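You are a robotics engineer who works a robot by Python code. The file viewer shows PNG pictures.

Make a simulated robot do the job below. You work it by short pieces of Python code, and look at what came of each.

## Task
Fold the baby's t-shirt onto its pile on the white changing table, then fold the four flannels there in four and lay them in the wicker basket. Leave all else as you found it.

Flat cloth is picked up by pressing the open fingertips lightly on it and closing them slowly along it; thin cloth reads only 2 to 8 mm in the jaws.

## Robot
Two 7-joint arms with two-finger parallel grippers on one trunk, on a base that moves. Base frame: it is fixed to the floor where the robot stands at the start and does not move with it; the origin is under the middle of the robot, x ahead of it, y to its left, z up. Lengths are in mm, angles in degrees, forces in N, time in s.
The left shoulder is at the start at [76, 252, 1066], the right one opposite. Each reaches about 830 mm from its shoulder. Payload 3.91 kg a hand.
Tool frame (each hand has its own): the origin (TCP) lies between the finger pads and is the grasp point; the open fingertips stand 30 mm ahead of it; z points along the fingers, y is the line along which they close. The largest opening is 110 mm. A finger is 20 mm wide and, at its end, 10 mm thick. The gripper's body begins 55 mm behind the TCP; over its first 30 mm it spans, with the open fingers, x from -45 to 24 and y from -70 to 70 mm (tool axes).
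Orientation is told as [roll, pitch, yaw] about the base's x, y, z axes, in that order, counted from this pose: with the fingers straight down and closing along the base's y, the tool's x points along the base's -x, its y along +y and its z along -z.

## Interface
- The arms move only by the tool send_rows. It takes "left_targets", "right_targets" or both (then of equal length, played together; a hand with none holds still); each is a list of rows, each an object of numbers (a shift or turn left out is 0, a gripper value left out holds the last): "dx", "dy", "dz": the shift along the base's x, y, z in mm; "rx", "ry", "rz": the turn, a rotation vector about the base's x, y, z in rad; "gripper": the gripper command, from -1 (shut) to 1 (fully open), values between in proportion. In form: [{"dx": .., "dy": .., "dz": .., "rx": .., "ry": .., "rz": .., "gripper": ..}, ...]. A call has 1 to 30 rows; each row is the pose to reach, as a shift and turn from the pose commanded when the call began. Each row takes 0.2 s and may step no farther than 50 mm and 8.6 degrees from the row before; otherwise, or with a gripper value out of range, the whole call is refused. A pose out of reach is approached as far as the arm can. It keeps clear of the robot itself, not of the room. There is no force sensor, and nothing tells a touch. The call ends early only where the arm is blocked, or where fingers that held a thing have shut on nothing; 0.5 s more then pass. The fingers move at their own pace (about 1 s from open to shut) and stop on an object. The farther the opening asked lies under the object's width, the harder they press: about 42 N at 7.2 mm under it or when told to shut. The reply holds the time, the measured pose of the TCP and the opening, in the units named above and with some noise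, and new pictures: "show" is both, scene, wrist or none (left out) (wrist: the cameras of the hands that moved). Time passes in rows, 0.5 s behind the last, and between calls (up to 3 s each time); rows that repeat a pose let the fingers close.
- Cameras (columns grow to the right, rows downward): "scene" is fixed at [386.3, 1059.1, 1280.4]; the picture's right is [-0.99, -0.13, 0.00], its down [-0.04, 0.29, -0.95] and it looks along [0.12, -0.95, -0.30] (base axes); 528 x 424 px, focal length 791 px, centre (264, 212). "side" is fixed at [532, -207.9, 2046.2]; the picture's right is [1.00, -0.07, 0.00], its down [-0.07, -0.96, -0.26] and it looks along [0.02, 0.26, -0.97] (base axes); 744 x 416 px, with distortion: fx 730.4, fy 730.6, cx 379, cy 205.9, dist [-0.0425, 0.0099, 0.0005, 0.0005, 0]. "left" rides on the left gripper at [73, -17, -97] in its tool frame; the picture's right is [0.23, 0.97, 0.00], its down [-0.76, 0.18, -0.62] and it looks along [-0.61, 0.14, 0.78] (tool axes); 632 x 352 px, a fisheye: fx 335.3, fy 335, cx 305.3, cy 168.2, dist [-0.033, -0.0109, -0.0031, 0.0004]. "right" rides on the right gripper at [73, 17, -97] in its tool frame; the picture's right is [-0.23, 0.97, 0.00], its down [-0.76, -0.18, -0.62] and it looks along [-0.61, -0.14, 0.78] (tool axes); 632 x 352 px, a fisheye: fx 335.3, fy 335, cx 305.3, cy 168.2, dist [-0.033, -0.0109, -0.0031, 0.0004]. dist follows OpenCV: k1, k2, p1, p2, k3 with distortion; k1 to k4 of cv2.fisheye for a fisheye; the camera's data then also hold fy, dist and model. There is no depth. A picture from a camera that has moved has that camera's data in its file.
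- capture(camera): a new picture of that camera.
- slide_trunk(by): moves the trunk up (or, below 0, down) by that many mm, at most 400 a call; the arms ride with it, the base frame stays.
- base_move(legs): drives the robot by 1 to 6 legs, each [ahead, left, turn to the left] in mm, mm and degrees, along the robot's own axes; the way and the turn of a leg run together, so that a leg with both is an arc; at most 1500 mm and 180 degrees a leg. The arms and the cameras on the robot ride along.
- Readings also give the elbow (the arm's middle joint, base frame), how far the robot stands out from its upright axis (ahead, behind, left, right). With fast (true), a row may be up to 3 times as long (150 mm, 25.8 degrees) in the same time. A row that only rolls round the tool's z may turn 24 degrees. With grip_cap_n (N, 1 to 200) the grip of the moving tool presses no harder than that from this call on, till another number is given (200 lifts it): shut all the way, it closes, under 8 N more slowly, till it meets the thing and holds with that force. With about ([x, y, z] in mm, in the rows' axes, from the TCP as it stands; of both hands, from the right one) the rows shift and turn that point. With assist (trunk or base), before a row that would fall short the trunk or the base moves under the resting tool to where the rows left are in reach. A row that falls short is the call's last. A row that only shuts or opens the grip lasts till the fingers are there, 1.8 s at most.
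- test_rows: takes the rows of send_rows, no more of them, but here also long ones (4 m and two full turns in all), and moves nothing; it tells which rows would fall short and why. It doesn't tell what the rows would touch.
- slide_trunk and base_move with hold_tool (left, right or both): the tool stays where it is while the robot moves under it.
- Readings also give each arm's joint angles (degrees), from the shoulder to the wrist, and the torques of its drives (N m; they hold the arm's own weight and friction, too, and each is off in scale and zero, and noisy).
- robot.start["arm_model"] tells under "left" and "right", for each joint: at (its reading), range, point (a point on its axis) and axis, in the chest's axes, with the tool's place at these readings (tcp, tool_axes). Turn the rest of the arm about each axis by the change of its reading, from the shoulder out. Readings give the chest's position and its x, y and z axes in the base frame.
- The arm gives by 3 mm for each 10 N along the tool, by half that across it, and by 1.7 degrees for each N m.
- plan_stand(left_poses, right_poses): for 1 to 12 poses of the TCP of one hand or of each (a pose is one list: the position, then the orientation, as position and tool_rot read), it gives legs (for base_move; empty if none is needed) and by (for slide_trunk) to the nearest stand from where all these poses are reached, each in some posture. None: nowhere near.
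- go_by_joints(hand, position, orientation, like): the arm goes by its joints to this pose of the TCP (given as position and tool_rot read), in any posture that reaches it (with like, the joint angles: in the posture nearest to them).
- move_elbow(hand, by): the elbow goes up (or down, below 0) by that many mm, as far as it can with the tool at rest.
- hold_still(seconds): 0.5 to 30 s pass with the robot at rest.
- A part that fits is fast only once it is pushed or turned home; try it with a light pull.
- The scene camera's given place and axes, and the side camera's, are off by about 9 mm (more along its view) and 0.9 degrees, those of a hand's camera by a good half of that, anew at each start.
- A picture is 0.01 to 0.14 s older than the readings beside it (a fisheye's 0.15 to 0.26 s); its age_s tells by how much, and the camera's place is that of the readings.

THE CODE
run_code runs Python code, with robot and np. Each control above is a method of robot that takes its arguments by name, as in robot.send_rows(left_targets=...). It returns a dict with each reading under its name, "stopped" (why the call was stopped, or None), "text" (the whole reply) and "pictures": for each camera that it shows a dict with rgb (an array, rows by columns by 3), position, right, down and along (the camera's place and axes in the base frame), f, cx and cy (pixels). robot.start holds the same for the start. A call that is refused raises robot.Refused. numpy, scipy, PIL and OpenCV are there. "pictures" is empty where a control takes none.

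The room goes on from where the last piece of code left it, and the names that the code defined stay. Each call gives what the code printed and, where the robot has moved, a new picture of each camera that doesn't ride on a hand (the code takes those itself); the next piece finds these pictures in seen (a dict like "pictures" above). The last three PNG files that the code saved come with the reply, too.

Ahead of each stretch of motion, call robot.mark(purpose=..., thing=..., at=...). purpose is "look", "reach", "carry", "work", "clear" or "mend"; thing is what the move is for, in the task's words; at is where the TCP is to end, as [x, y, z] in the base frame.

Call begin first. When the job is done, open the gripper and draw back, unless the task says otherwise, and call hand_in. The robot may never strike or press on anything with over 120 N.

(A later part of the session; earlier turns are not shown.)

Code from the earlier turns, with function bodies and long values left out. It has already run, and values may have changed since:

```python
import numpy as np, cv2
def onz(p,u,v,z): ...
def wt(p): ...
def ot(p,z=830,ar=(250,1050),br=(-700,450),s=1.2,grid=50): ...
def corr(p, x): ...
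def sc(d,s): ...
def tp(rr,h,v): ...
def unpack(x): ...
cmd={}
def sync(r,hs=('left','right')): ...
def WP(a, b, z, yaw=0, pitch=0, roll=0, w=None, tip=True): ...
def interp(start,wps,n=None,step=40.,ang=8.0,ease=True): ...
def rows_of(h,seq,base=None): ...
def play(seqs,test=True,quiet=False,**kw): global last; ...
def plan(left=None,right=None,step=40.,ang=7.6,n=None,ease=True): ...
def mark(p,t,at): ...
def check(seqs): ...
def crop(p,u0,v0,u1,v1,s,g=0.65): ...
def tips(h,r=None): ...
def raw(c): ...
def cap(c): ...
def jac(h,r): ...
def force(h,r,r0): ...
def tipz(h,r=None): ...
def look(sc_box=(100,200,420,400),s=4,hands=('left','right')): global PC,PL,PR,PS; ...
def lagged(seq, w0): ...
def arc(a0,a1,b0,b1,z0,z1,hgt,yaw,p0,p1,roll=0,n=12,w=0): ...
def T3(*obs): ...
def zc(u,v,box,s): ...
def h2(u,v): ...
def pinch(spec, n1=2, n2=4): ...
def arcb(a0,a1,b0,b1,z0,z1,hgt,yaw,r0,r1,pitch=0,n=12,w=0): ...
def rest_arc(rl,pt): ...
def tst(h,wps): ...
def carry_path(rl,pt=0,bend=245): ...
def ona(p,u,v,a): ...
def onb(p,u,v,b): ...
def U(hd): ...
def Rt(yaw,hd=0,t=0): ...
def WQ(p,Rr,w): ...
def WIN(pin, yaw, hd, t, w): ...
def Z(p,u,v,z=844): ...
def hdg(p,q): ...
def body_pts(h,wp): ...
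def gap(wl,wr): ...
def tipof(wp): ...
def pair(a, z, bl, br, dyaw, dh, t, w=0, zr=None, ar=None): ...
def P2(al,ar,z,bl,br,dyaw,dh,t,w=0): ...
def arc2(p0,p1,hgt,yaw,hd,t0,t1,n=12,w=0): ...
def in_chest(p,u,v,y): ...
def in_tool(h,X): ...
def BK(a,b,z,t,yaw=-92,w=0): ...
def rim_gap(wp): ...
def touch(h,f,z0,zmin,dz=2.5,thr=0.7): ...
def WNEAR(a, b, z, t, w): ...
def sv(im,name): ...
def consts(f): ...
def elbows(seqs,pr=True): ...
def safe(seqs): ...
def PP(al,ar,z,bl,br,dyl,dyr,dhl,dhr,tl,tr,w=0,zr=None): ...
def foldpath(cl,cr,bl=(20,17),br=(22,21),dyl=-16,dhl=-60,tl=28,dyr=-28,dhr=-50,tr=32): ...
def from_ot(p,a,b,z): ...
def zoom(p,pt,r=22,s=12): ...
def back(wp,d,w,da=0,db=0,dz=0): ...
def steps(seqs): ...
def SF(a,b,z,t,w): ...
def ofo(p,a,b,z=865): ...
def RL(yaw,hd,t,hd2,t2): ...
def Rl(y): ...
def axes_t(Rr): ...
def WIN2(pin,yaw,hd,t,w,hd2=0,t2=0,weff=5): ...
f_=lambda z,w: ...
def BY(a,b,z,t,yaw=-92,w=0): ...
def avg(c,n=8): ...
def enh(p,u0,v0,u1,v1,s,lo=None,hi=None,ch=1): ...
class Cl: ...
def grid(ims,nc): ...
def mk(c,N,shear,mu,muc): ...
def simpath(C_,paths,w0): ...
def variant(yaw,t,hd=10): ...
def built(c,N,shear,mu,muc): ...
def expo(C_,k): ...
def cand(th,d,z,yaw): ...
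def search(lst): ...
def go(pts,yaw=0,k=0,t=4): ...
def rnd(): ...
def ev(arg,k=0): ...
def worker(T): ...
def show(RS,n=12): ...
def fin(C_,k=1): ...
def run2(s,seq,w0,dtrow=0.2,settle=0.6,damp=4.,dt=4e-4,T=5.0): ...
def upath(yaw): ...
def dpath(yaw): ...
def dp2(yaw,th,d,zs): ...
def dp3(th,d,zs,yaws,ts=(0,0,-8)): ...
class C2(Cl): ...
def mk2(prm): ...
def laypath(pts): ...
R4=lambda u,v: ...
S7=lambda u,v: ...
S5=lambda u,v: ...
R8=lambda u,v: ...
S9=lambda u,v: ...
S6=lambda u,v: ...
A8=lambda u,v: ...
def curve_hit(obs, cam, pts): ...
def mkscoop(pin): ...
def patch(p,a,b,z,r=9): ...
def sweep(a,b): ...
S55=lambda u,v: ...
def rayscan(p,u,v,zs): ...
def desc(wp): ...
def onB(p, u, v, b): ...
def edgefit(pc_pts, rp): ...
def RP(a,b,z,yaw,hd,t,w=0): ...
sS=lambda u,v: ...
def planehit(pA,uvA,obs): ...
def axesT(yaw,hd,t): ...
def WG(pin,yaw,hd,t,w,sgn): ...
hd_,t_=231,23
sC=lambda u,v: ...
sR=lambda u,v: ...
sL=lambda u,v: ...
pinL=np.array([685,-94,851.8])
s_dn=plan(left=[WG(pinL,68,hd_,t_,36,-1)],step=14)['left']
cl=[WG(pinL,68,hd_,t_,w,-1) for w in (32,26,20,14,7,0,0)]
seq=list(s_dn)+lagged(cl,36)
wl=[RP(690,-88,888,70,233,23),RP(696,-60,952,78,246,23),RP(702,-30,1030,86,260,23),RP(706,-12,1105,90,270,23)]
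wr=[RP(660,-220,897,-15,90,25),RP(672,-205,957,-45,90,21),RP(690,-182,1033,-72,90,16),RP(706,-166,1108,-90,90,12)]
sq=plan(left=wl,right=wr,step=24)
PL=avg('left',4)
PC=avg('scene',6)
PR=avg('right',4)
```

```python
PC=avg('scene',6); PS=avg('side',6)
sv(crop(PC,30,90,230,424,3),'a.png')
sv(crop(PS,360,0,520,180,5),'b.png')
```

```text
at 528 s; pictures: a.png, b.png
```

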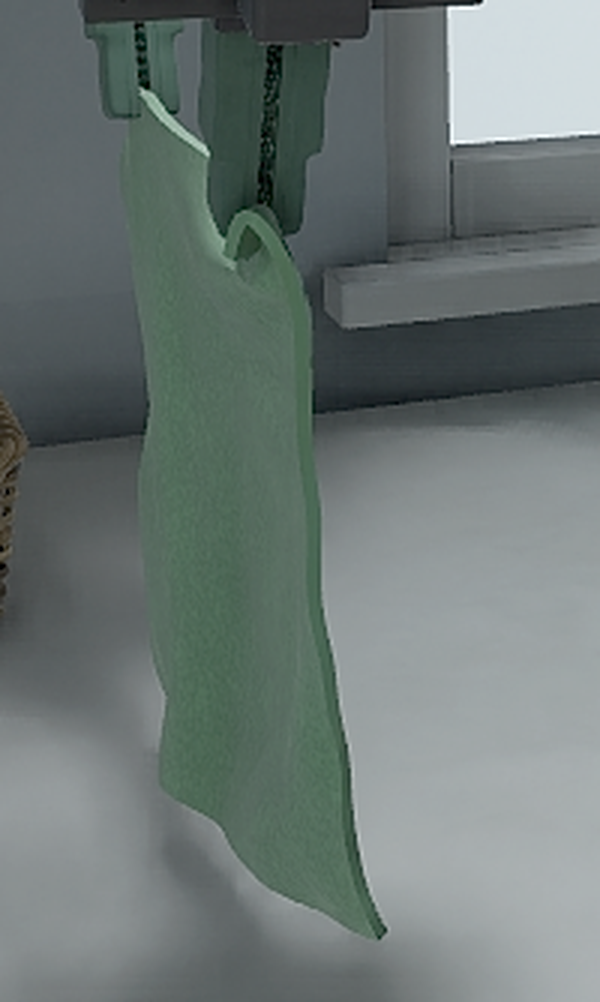

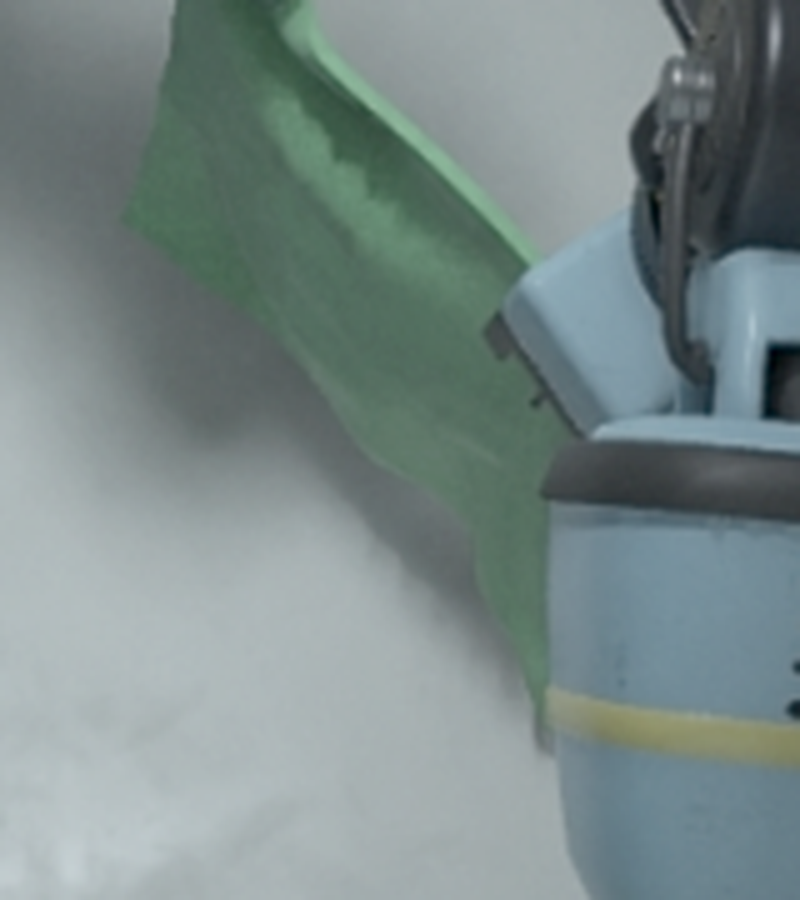

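```python
sC=lambda u,v:(PC,30+u/3,90+v/3); sS=lambda u,v:(PS,360+u/5,v/5)
T3(sC(383,935),sS(122,217))
T3(sC(162,785),sS(476,530))
T3(sC(270,888),sS(270,330))
for b_ in (-200,-220): print(onB(*sC(162,785),b_),onB(*sC(165,700),b_))
print(onB(*sC(232,262),14),onB(*sC(250,212),14),onB(*sC(142,92),-160))
```

```text
[685.8  46.2 887.1] [0.5, 0.5]
[ 721.5 -115.1  868.9] [0.4, 0.4]
[706.2 -14.9 875.8] [0.4, 0.4]
[ 704.9 -200.   825. ] [ 701.9 -200.   862.3]
[ 701.1 -220.   814.7] [ 698.  -220.   852.8]
[ 717.3   14.  1098.5] [ 711.4   14.  1112.9] [ 706.2 -160.  1116.6]
at 528 s; pictures: none, as the robot has not moved
```

```python
def lean2(ta,tb):
    # ta: fingers point to +a, tb: fingers point to +b
    return np.degrees(np.arctan2(tb,ta)), float(np.hypot(ta,tb))
def LL(a,b,z,ta,tb=-22,yaw=90,w=0):
    hd,t=lean2(ta,tb); return RP(a,b,z,yaw,hd,t,w)
def RR(a,b,z,ta,tb=11,yaw=-90,w=0):
    hd,t=lean2(ta,tb); return RP(a,b,z,yaw,hd,t,w)
path=[(650,1108,0),(596,1098,0),(616,1072,-3),(668,1026,-6),(728,978,-8),(768,952,-6)]
wl=[LL(a,-20,z-(10 if i==0 else 18),ta) for i,(a,z,ta) in enumerate(path)]
wr=[RR(a,-175,z,ta) for a,z,ta in path]
sq=plan(left=wl,right=wr,step=22)
print(len(sq['left']),safe(sq),min(round(gap(a_,b_)) for a_,b_ in zip(sq['left'],sq['right'])))
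check(sq)
fl=[LL(720,-20,940,2),LL(668,-20,918,12),LL(634,-20,888,20),LL(622,-20,862,25)]
fr_=[RR(715,-175,952,2),RR(655,-175,924,12),RR(618,-175,890,20),RR(604,-175,862,25)]
sq2=plan(left=wl+fl,right=wr+fr_,step=40)
print(safe(sq2)); check(sq2)
```

```text
16 None 41
left 16 err 0.0 q [128, -2, -87, 46, -67, 84, -44] elbow b 260.0 350.0 z 1103.0 end [ 556.  260. 1103.]
right 16 err 0.0 q [135, 38, -94, 74, -69, 94, -50] elbow b -456.0 -384.0 z 1126.0 end [ 535. -384. 1126.]
every row is in reach
None
left 14 err 0.0 q [128, 16, -99, 118, -119, 65, 18] elbow b 270.0 367.0 z 1096.0 end [ 548.  364. 1096.]
right 14 err 0.7 q [128, 69, -98, 143, -114, 71, -8] elbow b -508.0 -389.0 z 1077.0 end [ 416. -508. 1077.]
every row is in reach
at 528 s; pictures: scene, side
```

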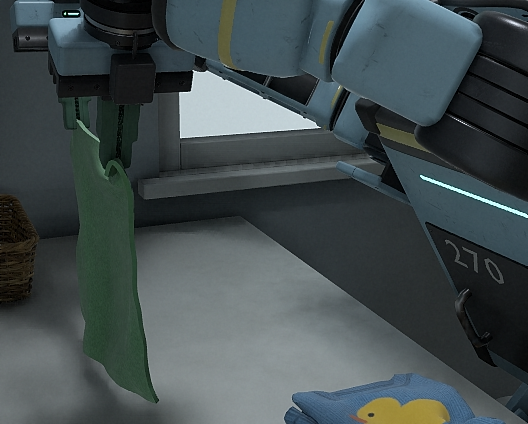

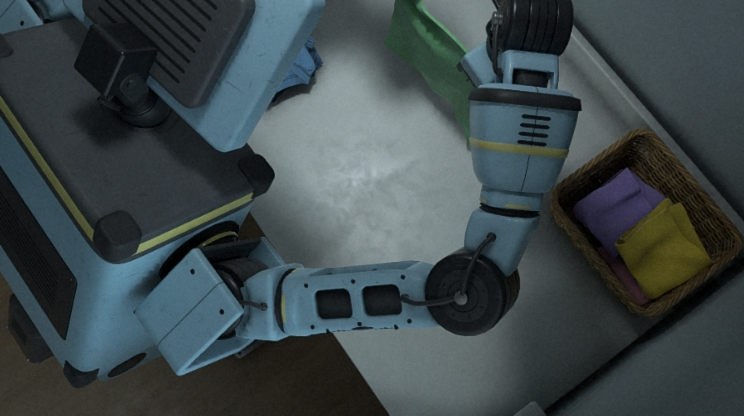

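```python
path=[(660,1108,0),(610,1098,0),(628,1072,-3),(680,1026,-6),(740,978,-8),(780,952,-6)]
wl=[LL(a,-20,z-(10 if i==0 else 18),ta) for i,(a,z,ta) in enumerate(path)]
wr=[RR(a,-175,z,ta) for a,z,ta in path]
sq=plan(left=wl,right=wr,step=22)
mark('mend','green flannel',wr[-1])
r=play(sq)
PC=avg('scene',6); PS=avg('side',6); PL=avg('left',3)
sv(ot(PS,844.6,(540,840),(-280,80),2.7,20),'a.png')
sv(crop(PC,0,230,280,424,3.6),'b.png')
sv(crop(PL,0,0,632,352,1.6),'c.png')
```

```text
t=531.1 stop=None
  left: T[782.2, -8.6, 961.9] w=3.0 q=[128, -5, -87, 39, -68, 86, -48] el=[554, 242, 1103] tq=[29.11, 1.98, 5.92, -0.01, 0.18, -0.03]
  right: T[783.6, -179.7, 981.3] w=2.7 q=[134, 36, -93, 69, -70, 95, -52] el=[541, -373, 1125] tq=[19.63, -0.1, 6.59, -1.04, 0.1, 0.07]
at 531 s; pictures: scene, side, a.png, b.png, c.png
```

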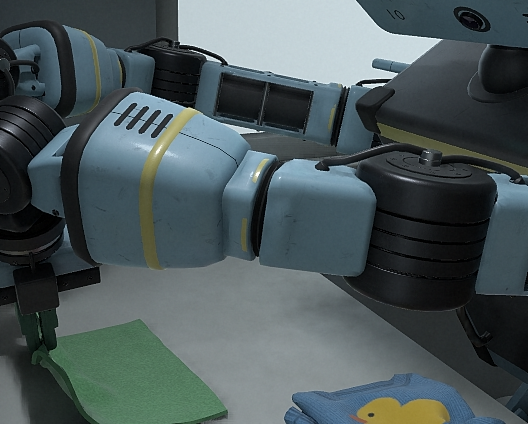

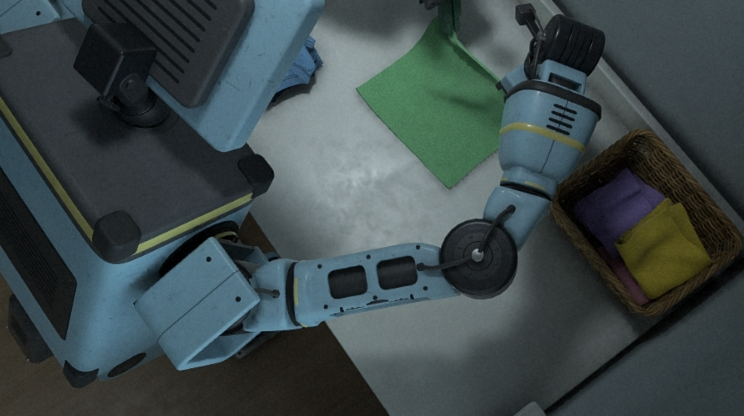

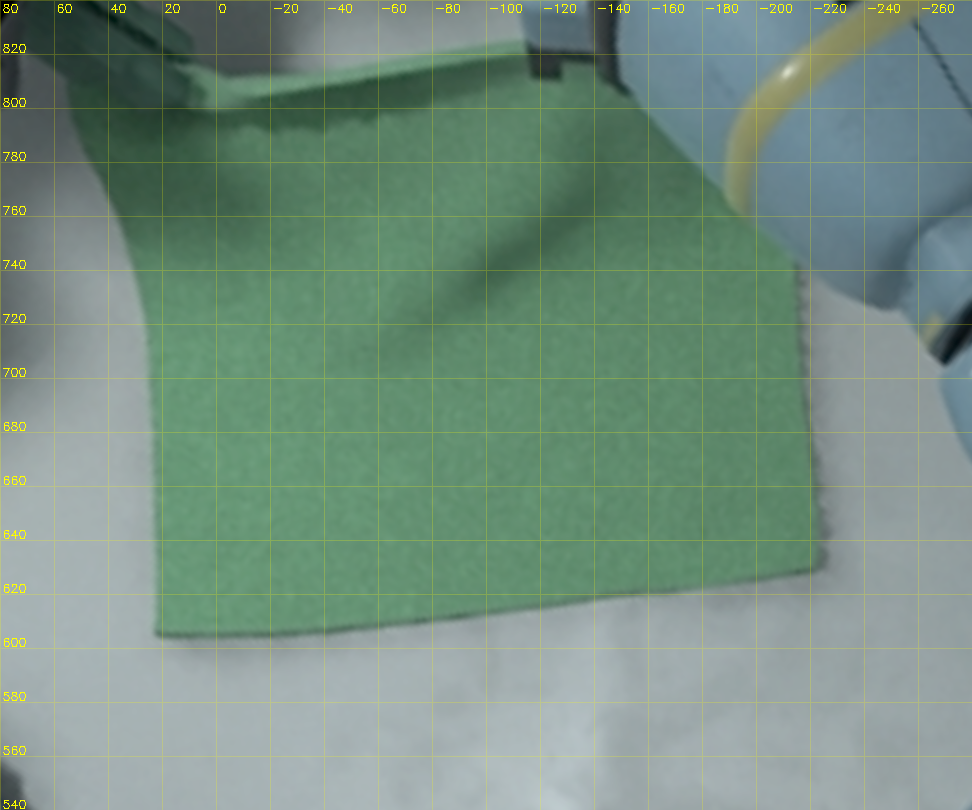

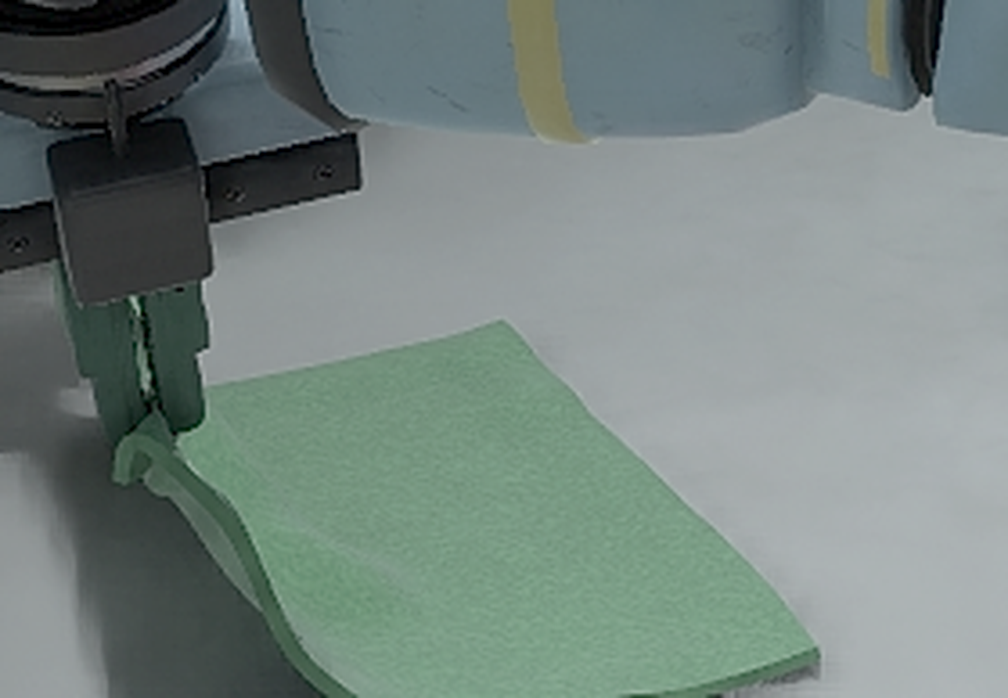

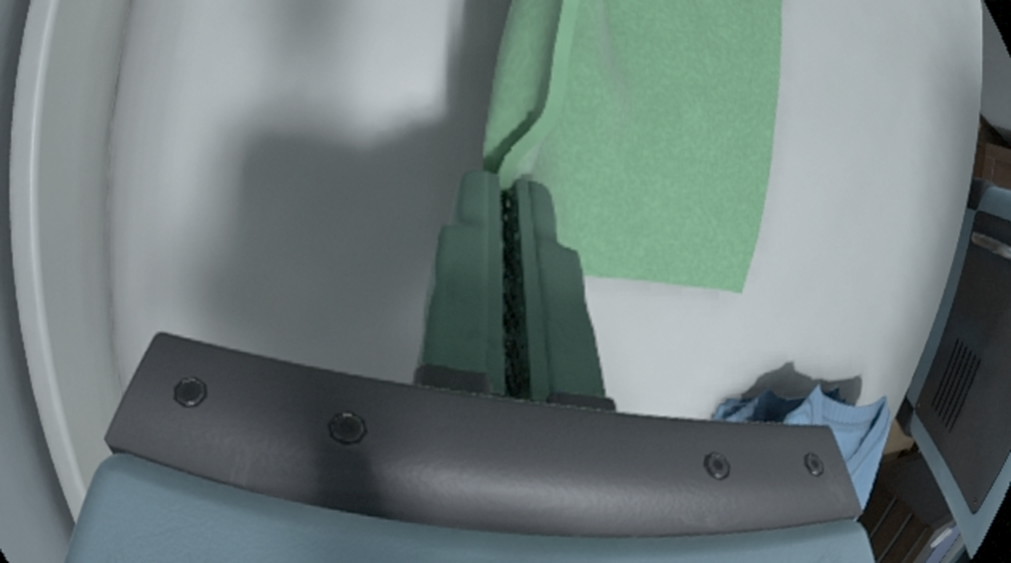

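```python
fl=[LL(722,-15,934,3,yaw=92),LL(674,-11,908,13,yaw=94),LL(648,-9,881,20,yaw=95),LL(635,-8.5,861,24,yaw=95)]
fr_=[RR(728,-170,949,3,yaw=-88),RR(680,-167,919,13,yaw=-86),RR(652,-166,886,19,yaw=-85),RR(638,-165,862,22,yaw=-85)]
sq=plan(left=fl,right=fr_,step=20)
print(len(sq['left']),safe(sq),min(round(gap(a_,b_)) for a_,b_ in zip(sq['left'],sq['right'])))
mark('mend','green flannel',fr_[-1])
r=play(sq)
PC=avg('scene',6); PS=avg('side',6); PL=avg('left',3); PR=avg('right',3)
sv(ot(PS,850,(540,840),(-280,80),2.7,20),'a.png')
sv(crop(PC,0,230,280,424,3.6),'b.png')
sv(np.vstack([np.array(crop(PL,0,0,632,352,1.5)),np.array(crop(PR,0,0,632,352,1.5))]),'c.png')
```

```text
10 None 41
 t=533.6 stop=None
  left: T[621.8, 2.7, 886.8] w=2.7 q=[132, 17, -104, 117, -116, 58, 22] el=[542, 373, 1119] tq=[22.05, 1.48, 9.57, -1.1, -0.7, -0.16]
  right: T[626.9, -169.3, 889.0] w=2.7 q=[128, 63, -98, 134, -109, 70, -17] el=[442, -491, 1082] tq=[11.04, -0.43, 6.1, 0.35, -0.39, -0.28]
at 534 s; pictures: scene, side, a.png, b.png, c.png
```

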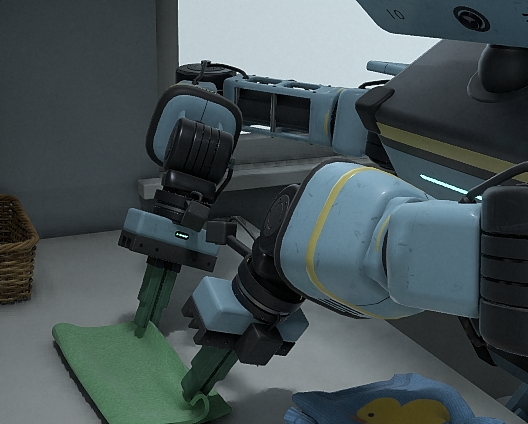

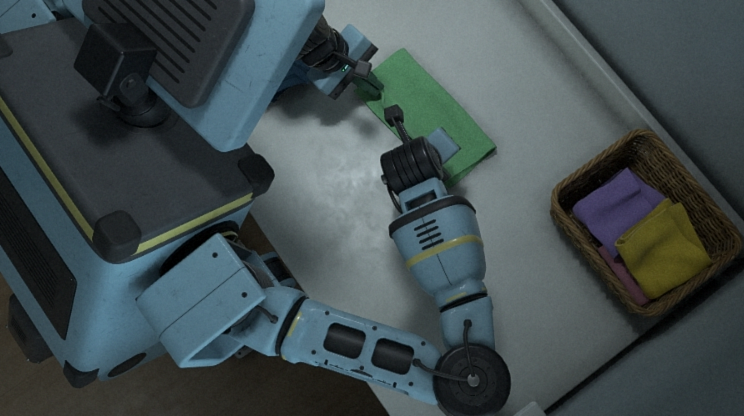

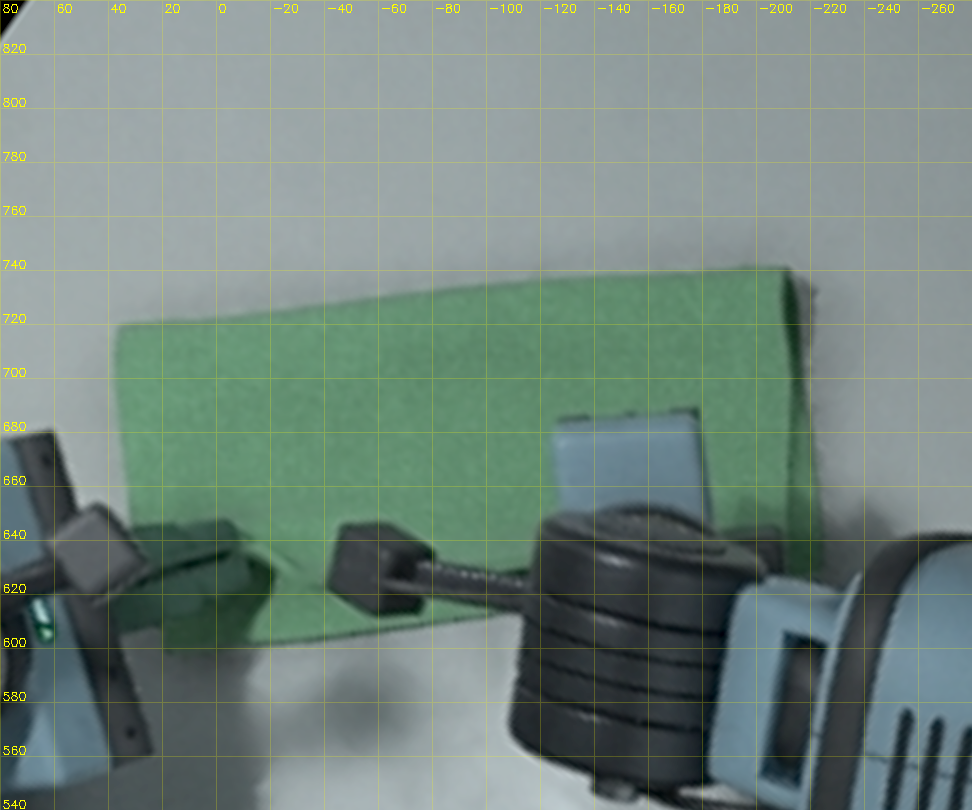

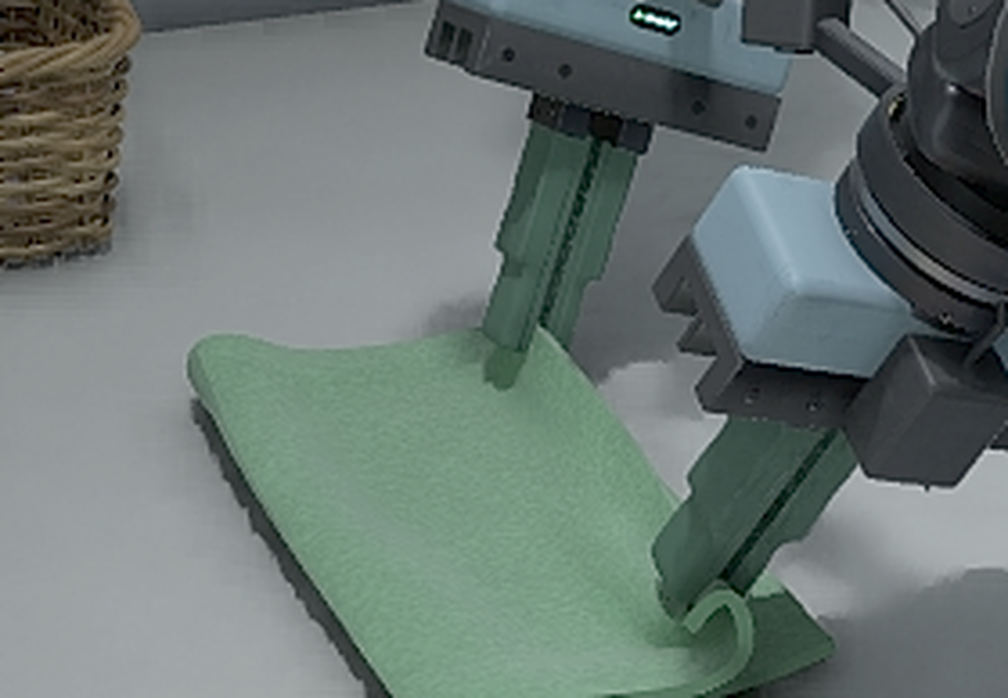

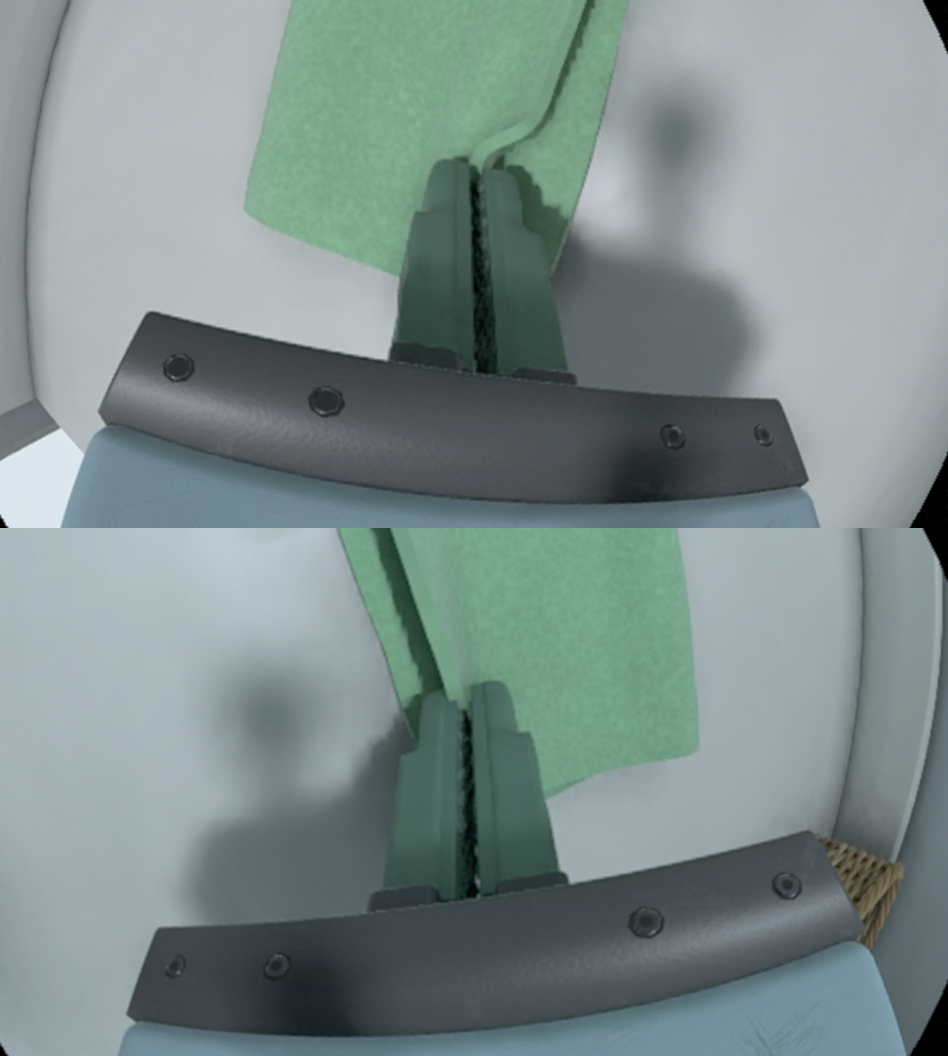

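```python
l0=LL(635,-14,861,24,yaw=95); r0=RR(638,-171,862,22,yaw=-85)
relL=[l0,LL(631,-14,862,20,yaw=95,w=16),LL(624,-13,867,14,yaw=95,w=30),LL(616,-8,884,10,yaw=95,w=42),LL(612,12,925,6,yaw=94,w=55),LL(618,110,1010,2,-18,92,85),RP(630,262,1075,90,-90,14,110)]
relR=[r0,RR(634,-171,863,18,yaw=-85,w=16),RR(627,-171,868,12,yaw=-85,w=30),RR(622,-172,884,8,yaw=-88,w=38),RR(630,-178,912,4,yaw=-105,w=41),RR(660,-192,915,1,10,-145,41),WIN([686,-190,890],-174,96,10,41)]
s1=dict(left=relL[:4],right=relR[:4])
cl_,cr_=cmd['left'],cmd['right']
sL=relL[:4]+interp(relL[3],relL[4:],n=13); sR=relR[:4]+interp(relR[3],relR[4:],n=13)
sq={'left':sL,'right':sR}
print(steps(sq),safe(sq),min(round(gap(a_,b_)) for a_,b_ in zip(sL,sR)))
check(sq)
```

```text
left 17 max step 29.5 ang 6.0
right 17 max step 16.7 ang 7.5
None None 44
left 17 err 0.0 q [146, 48, -84, 99, -61, 99, -35] elbow b 366.0 523.0 z 1117.0 end [ 435.  523. 1170.]
right 17 err 0.0 q [134, 56, -99, 104, -76, 82, 44] elbow b -496.0 -465.0 z 1081.0 end [ 473. -465. 1105.]
every row is in reach
at 534 s; pictures: scene, side
```

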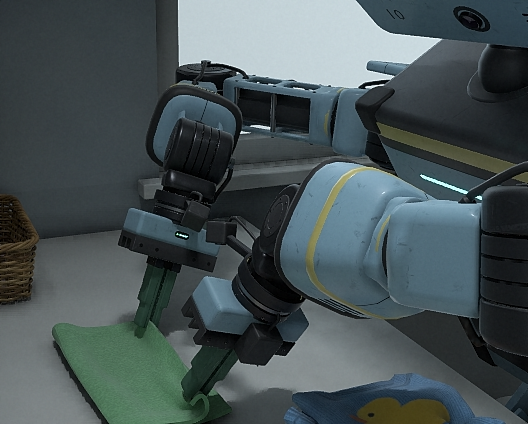

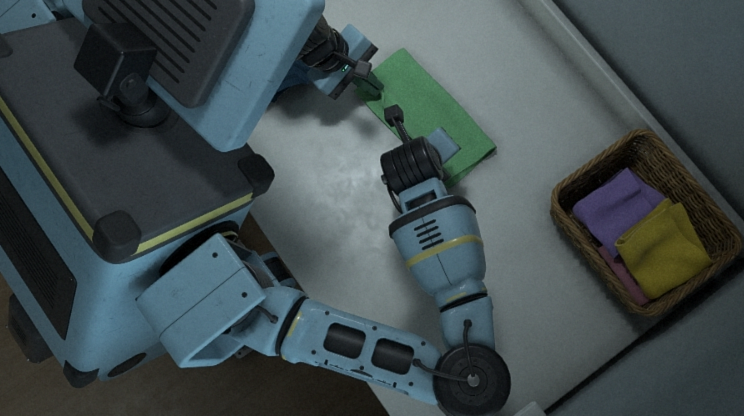

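```python
mark('mend','green flannel',relR[3])
r=play({'left':[relL[0],relL[0]]+relL[1:4],'right':[relR[0],relR[0]]+relR[1:4]})
PC=avg('scene',6); PS=avg('side',6); PL=avg('left',3); PR=avg('right',3)
sv(crop(PC,0,230,280,424,3.6),'b.png')
sv(np.vstack([np.array(crop(PL,0,0,632,352,1.5)),np.array(crop(PR,0,0,632,352,1.5))]),'c.png')
```

```text
t=535.1 stop=None
  left: T[609.8, 3.5, 912.3] w=42.6 q=[135, 18, -99, 111, -92, 59, 7] el=[539, 377, 1130] tq=[22.8, 1.42, 9.78, -1.0, -0.23, -0.18]
  right: T[618.0, -177.7, 913.0] w=38.4 q=[133, 62, -96, 126, -87, 77, -24] el=[448, -487, 1096] tq=[11.7, -1.8, 6.76, -0.56, -0.17, -0.31]
at 535 s; pictures: scene, side, b.png, c.png
```

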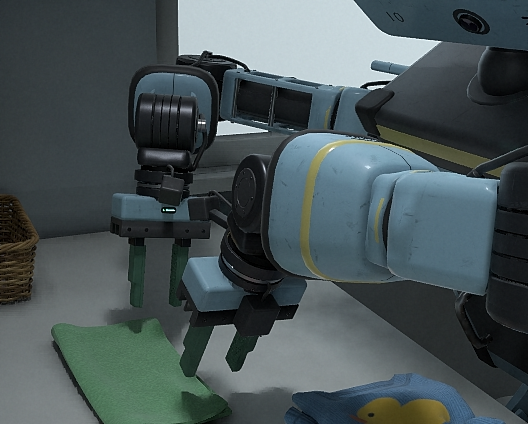

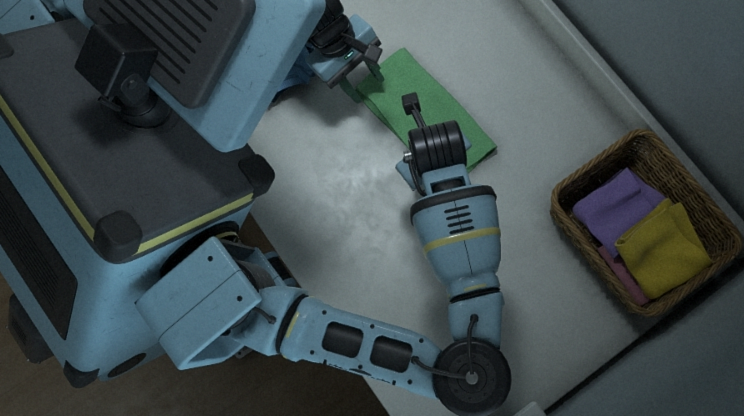

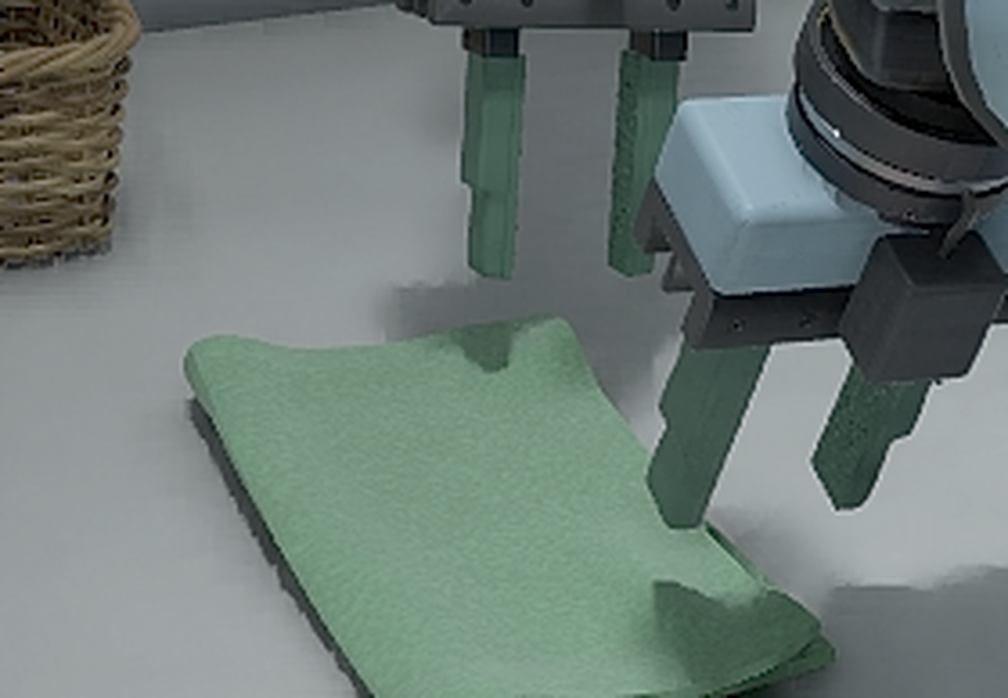

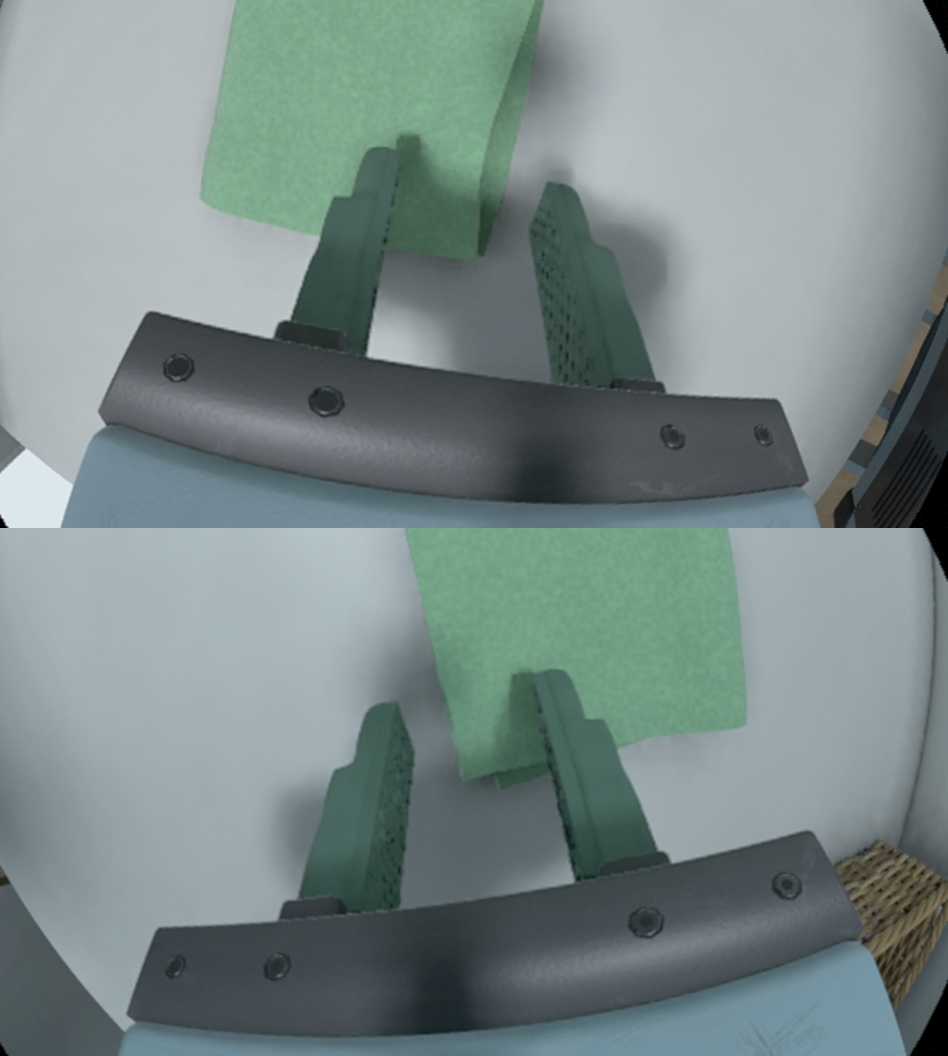

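```python
for nm,(u,v) in dict(up=(461,779-528),low=(500,789-528),fold=(746,724-528),mid=(640,741-528)).items():
    print('R',nm,np.round(wt(onz(PR,u/1.5,v/1.5,{'up':847,'low':843,'fold':858,'mid':849}[nm])),0))
for nm,(u,v) in dict(up=(478,259),low=(486,254),fold=(202,202),upm=(487,160),lowm=(510,160)).items():
    print('L',nm,np.round(wt(onz(PL,u/1.5,v/1.5,{'up':850,'low':843,'fold':858,'upm':850,'lowm':843}[nm])),0))
relR2=relR[4:6]+[WIN([682,-188,885],-174,96,10,41)]
sq=plan(left=relL[4:],right=relR2,step=34)
print(len(sq['left']),safe(sq))
mark('mend','green flannel',relR2[-1])
r=play(sq)
PC=avg('scene',6); PS=avg('side',6); PR=avg('right',4)
sv(ot(PS,849,(560,800),(-280,80),2.7,20),'a.png')
sv(crop(PC,0,230,280,424,3.6),'b.png')
sv(crop(PR,0,0,632,352,2),'c.png')
```

```text
R up [ 614. -212.  847.]
R low [ 629. -222.  843.]
R fold [ 738. -212.  858.]
R mid [ 689. -213.  849.]
L up [604.  18. 850.]
L low [601.  17. 843.]
L fold [717.  30. 858.]
L upm [613. -19. 850.]
L lowm [604. -21. 843.]
12 None
 t=537.9 stop=None
  left: T[629.0, 270.1, 1104.1] w=109.8 q=[149, 48, -87, 99, -59, 98, -36] el=[430, 524, 1176] tq=[20.58, -2.32, 9.18, -2.39, 0.15, -0.12]
  right: T[685.1, -213.1, 910.6] w=41.4 q=[135, 56, -102, 104, -76, 80, 44] el=[472, -466, 1108] tq=[14.17, -1.57, 7.39, -0.42, -0.04, -0.06]
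at 538 s; pictures: scene, side, a.png, b.png, c.png
```

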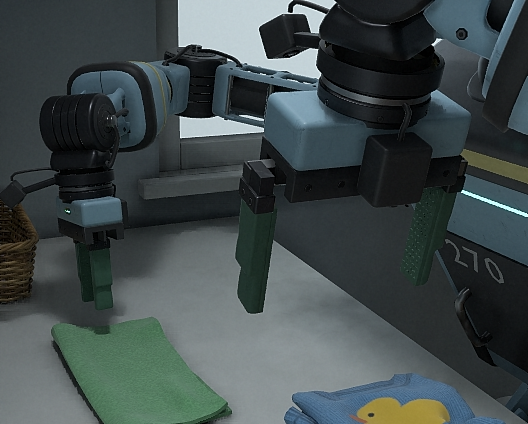

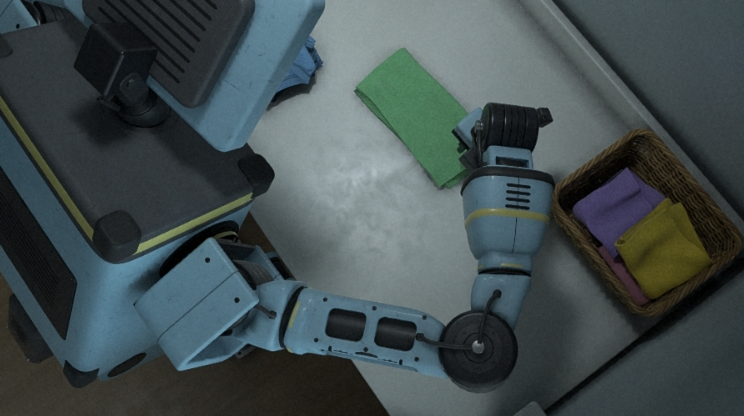

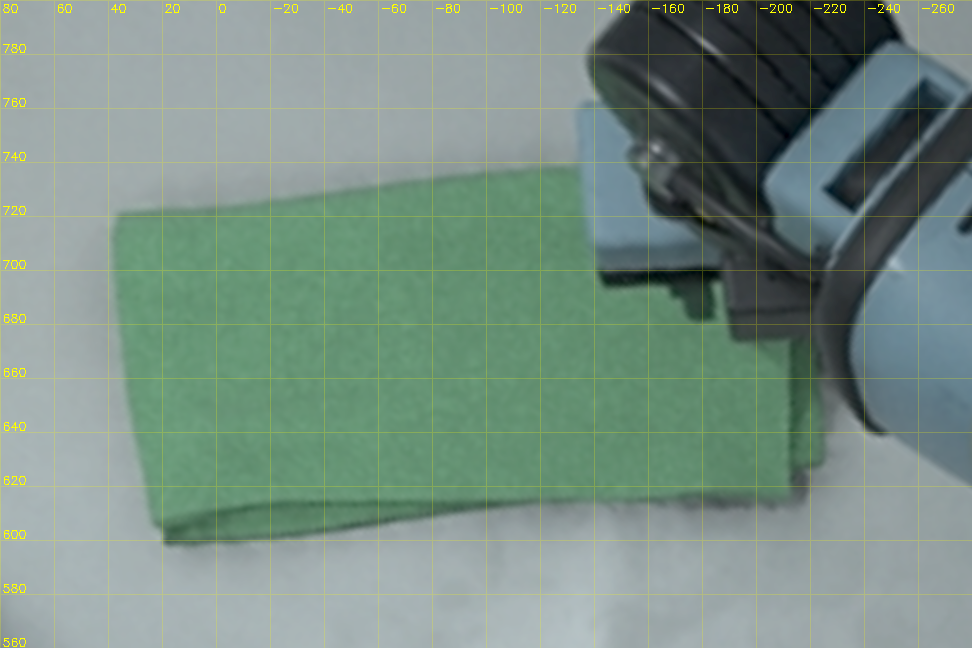

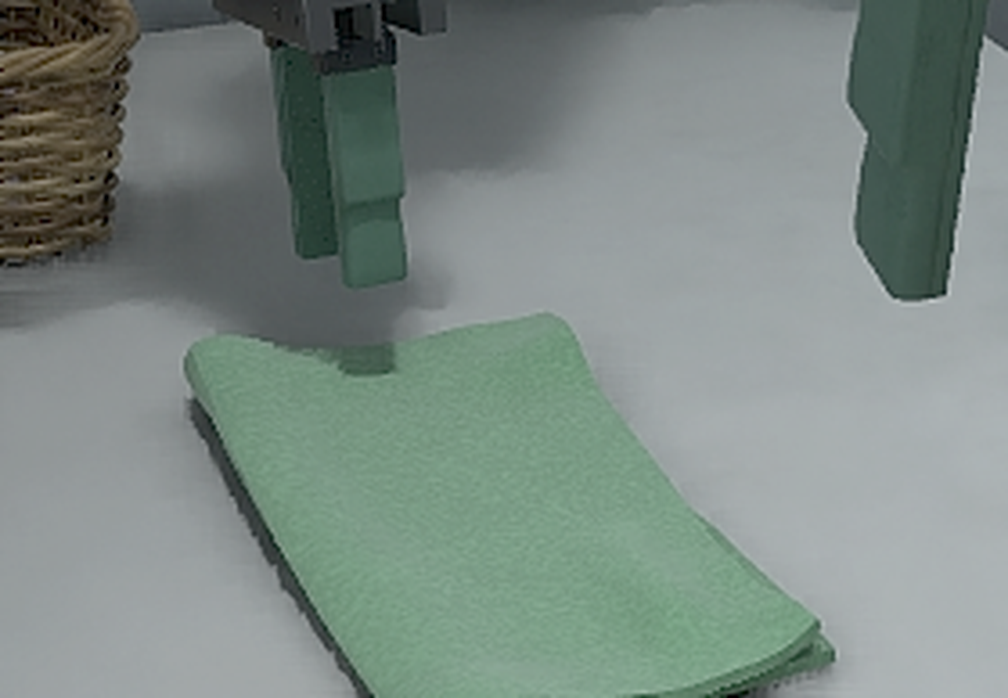

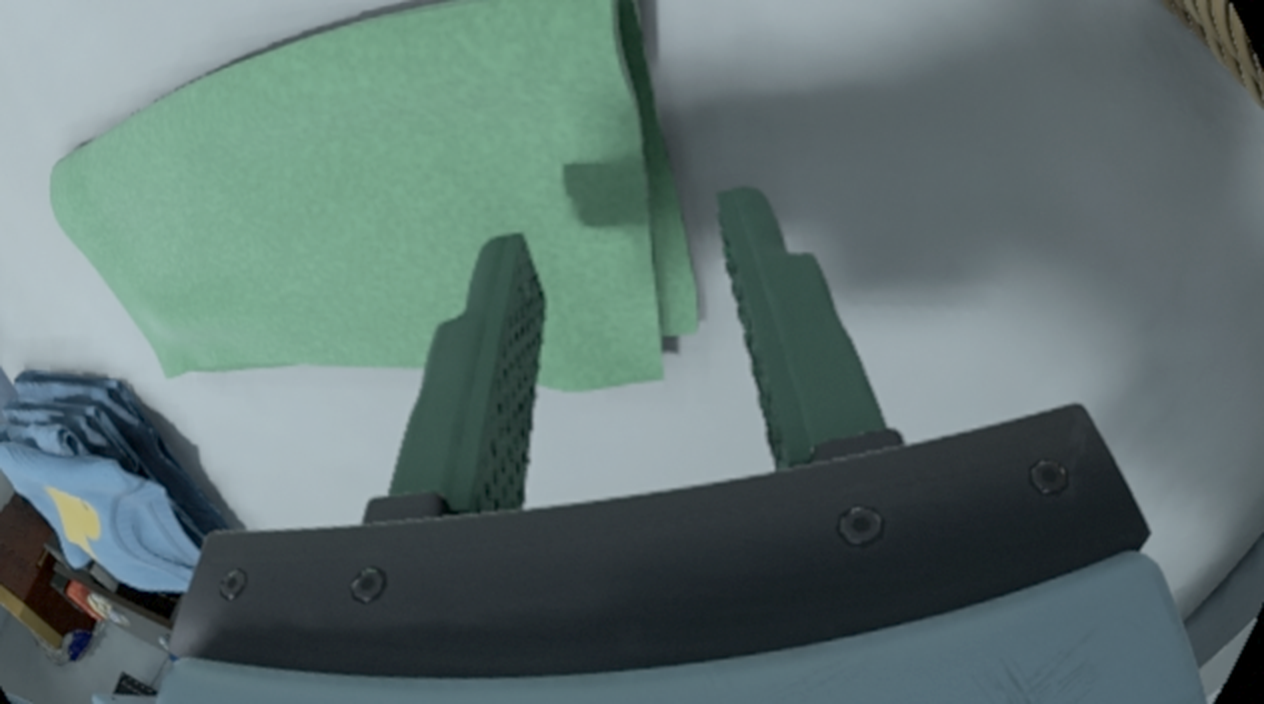

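```python
print([np.round(wt(onz(PR,u/2,v/2,z)),0) for u,v,z in [(640,140,849),(648,225,849),(668,140,843),(685,225,843)]])
Y,HD=-174,96
pin=[680,-188,847.5]
s_dn=plan(right=[WIN(pin,Y,HD,10,41)],step=14)['right']
cl=[WIN(pin,Y,HD,10,w) for w in (36,30,24,18,11,0,0)]
seq=list(s_dn)+lagged(cl,41)
mark('mend','green flannel',seq[-1])
r=play({'right':seq})
PR=avg('right',4); PC=avg('scene',8)
sv(crop(PR,0,0,632,352,2),'b.png')
sv(enh(PC,30,260,200,400,5.5),'c.png')
```

```text
[array([ 695., -207.,  849.]), array([ 670., -206.,  849.]), array([ 692., -213.,  843.]), array([ 666., -215.,  843.])]
 t=540.8 stop=None
  left: T[628.7, 270.1, 1104.5] w=109.8 q=[148, 48, -87, 99, -59, 98, -36] el=[430, 525, 1177] tq=[20.18, -2.44, 8.42, -2.17, 0.14, -0.13]
  right: T[681.4, -193.9, 879.0] w=5.3 q=[131, 54, -102, 106, -79, 76, 47] el=[482, -458, 1095] tq=[12.25, -0.46, 5.34, -0.3, -0.14, 0.05]
at 541 s; pictures: scene, side, b.png, c.png
```

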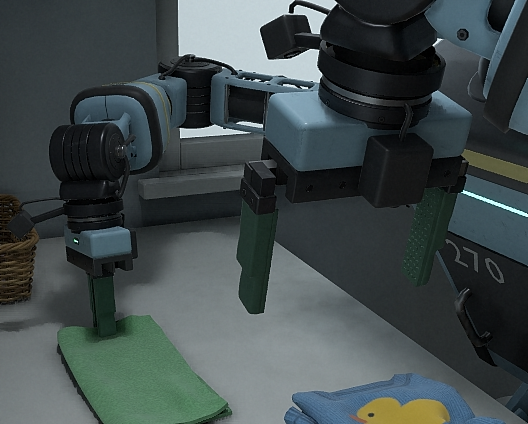

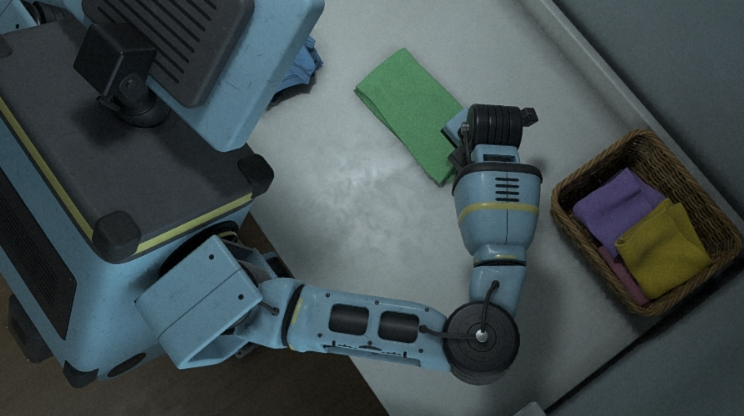

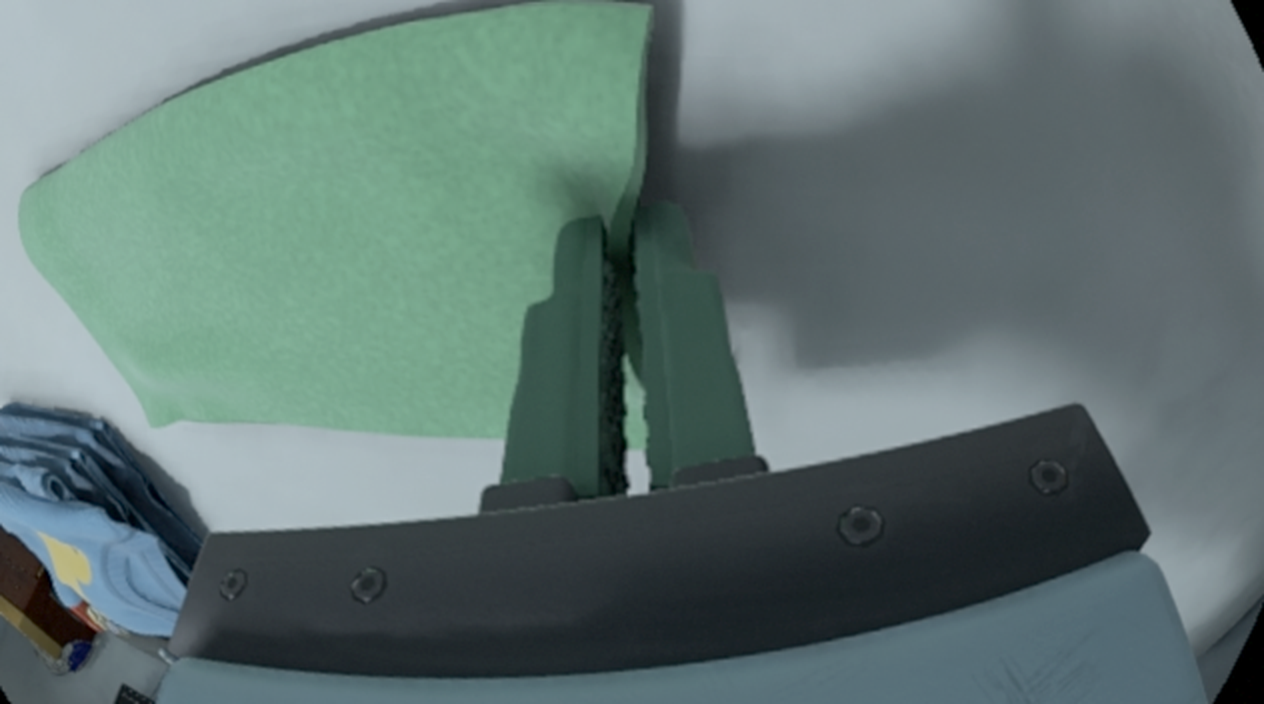

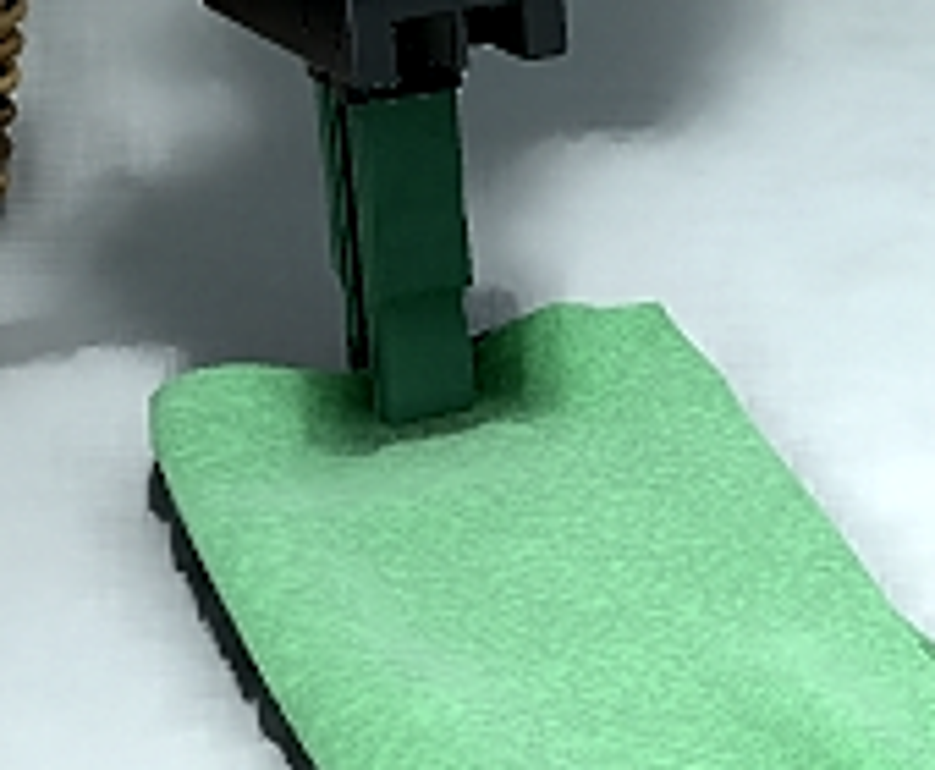

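```python
print([np.round(wt(onz(PR,u/2,v/2,z)),0) for u,v,z in [(20,225,856),(60,290,850),(100,345,850),(152,425,848),(650,5,862),(400,435,850)]])
p0=tipof(cmd['right'])
arc=arc2(p0,(662,8,873),78,Y,HD,10,-27,14)
sq={'right':arc}
print(steps(sq),safe(sq),min(round(gap(cmd['left'],b_)) for b_ in arc)); print([np.round(tipof(w)).tolist() for w in arc])
check(sq)
```

```text
[array([713.,  40., 856.]), array([677.,  46., 850.]), array([647.,  39., 850.]), array([596.,  44., 848.]), array([ 736., -200.,  862.]), array([ 612., -105.,  850.])]
right 14 max step 23.8 ang 2.6
None None 79
[[680.0, -188.0, 866.0], [679.0, -181.0, 885.0], [678.0, -169.0, 901.0], [677.0, -153.0, 915.0], [675.0, -134.0, 927.0], [673.0, -113.0, 934.0], [671.0, -91.0, 938.0], [669.0, -69.0, 938.0], [667.0, -48.0, 934.0], [665.0, -29.0, 927.0], [664.0, -14.0, 916.0], [663.0, -2.0, 903.0], [662.0, 6.0, 889.0], [662.0, 8.0, 873.0]]
right 14 err 0.0 q [138, 1, -109, 84, -79, 100, 75] elbow b -452.0 -181.0 z 1106.0 end [ 573. -181. 1147.]
every row is in reach
at 541 s; pictures: scene, side
```

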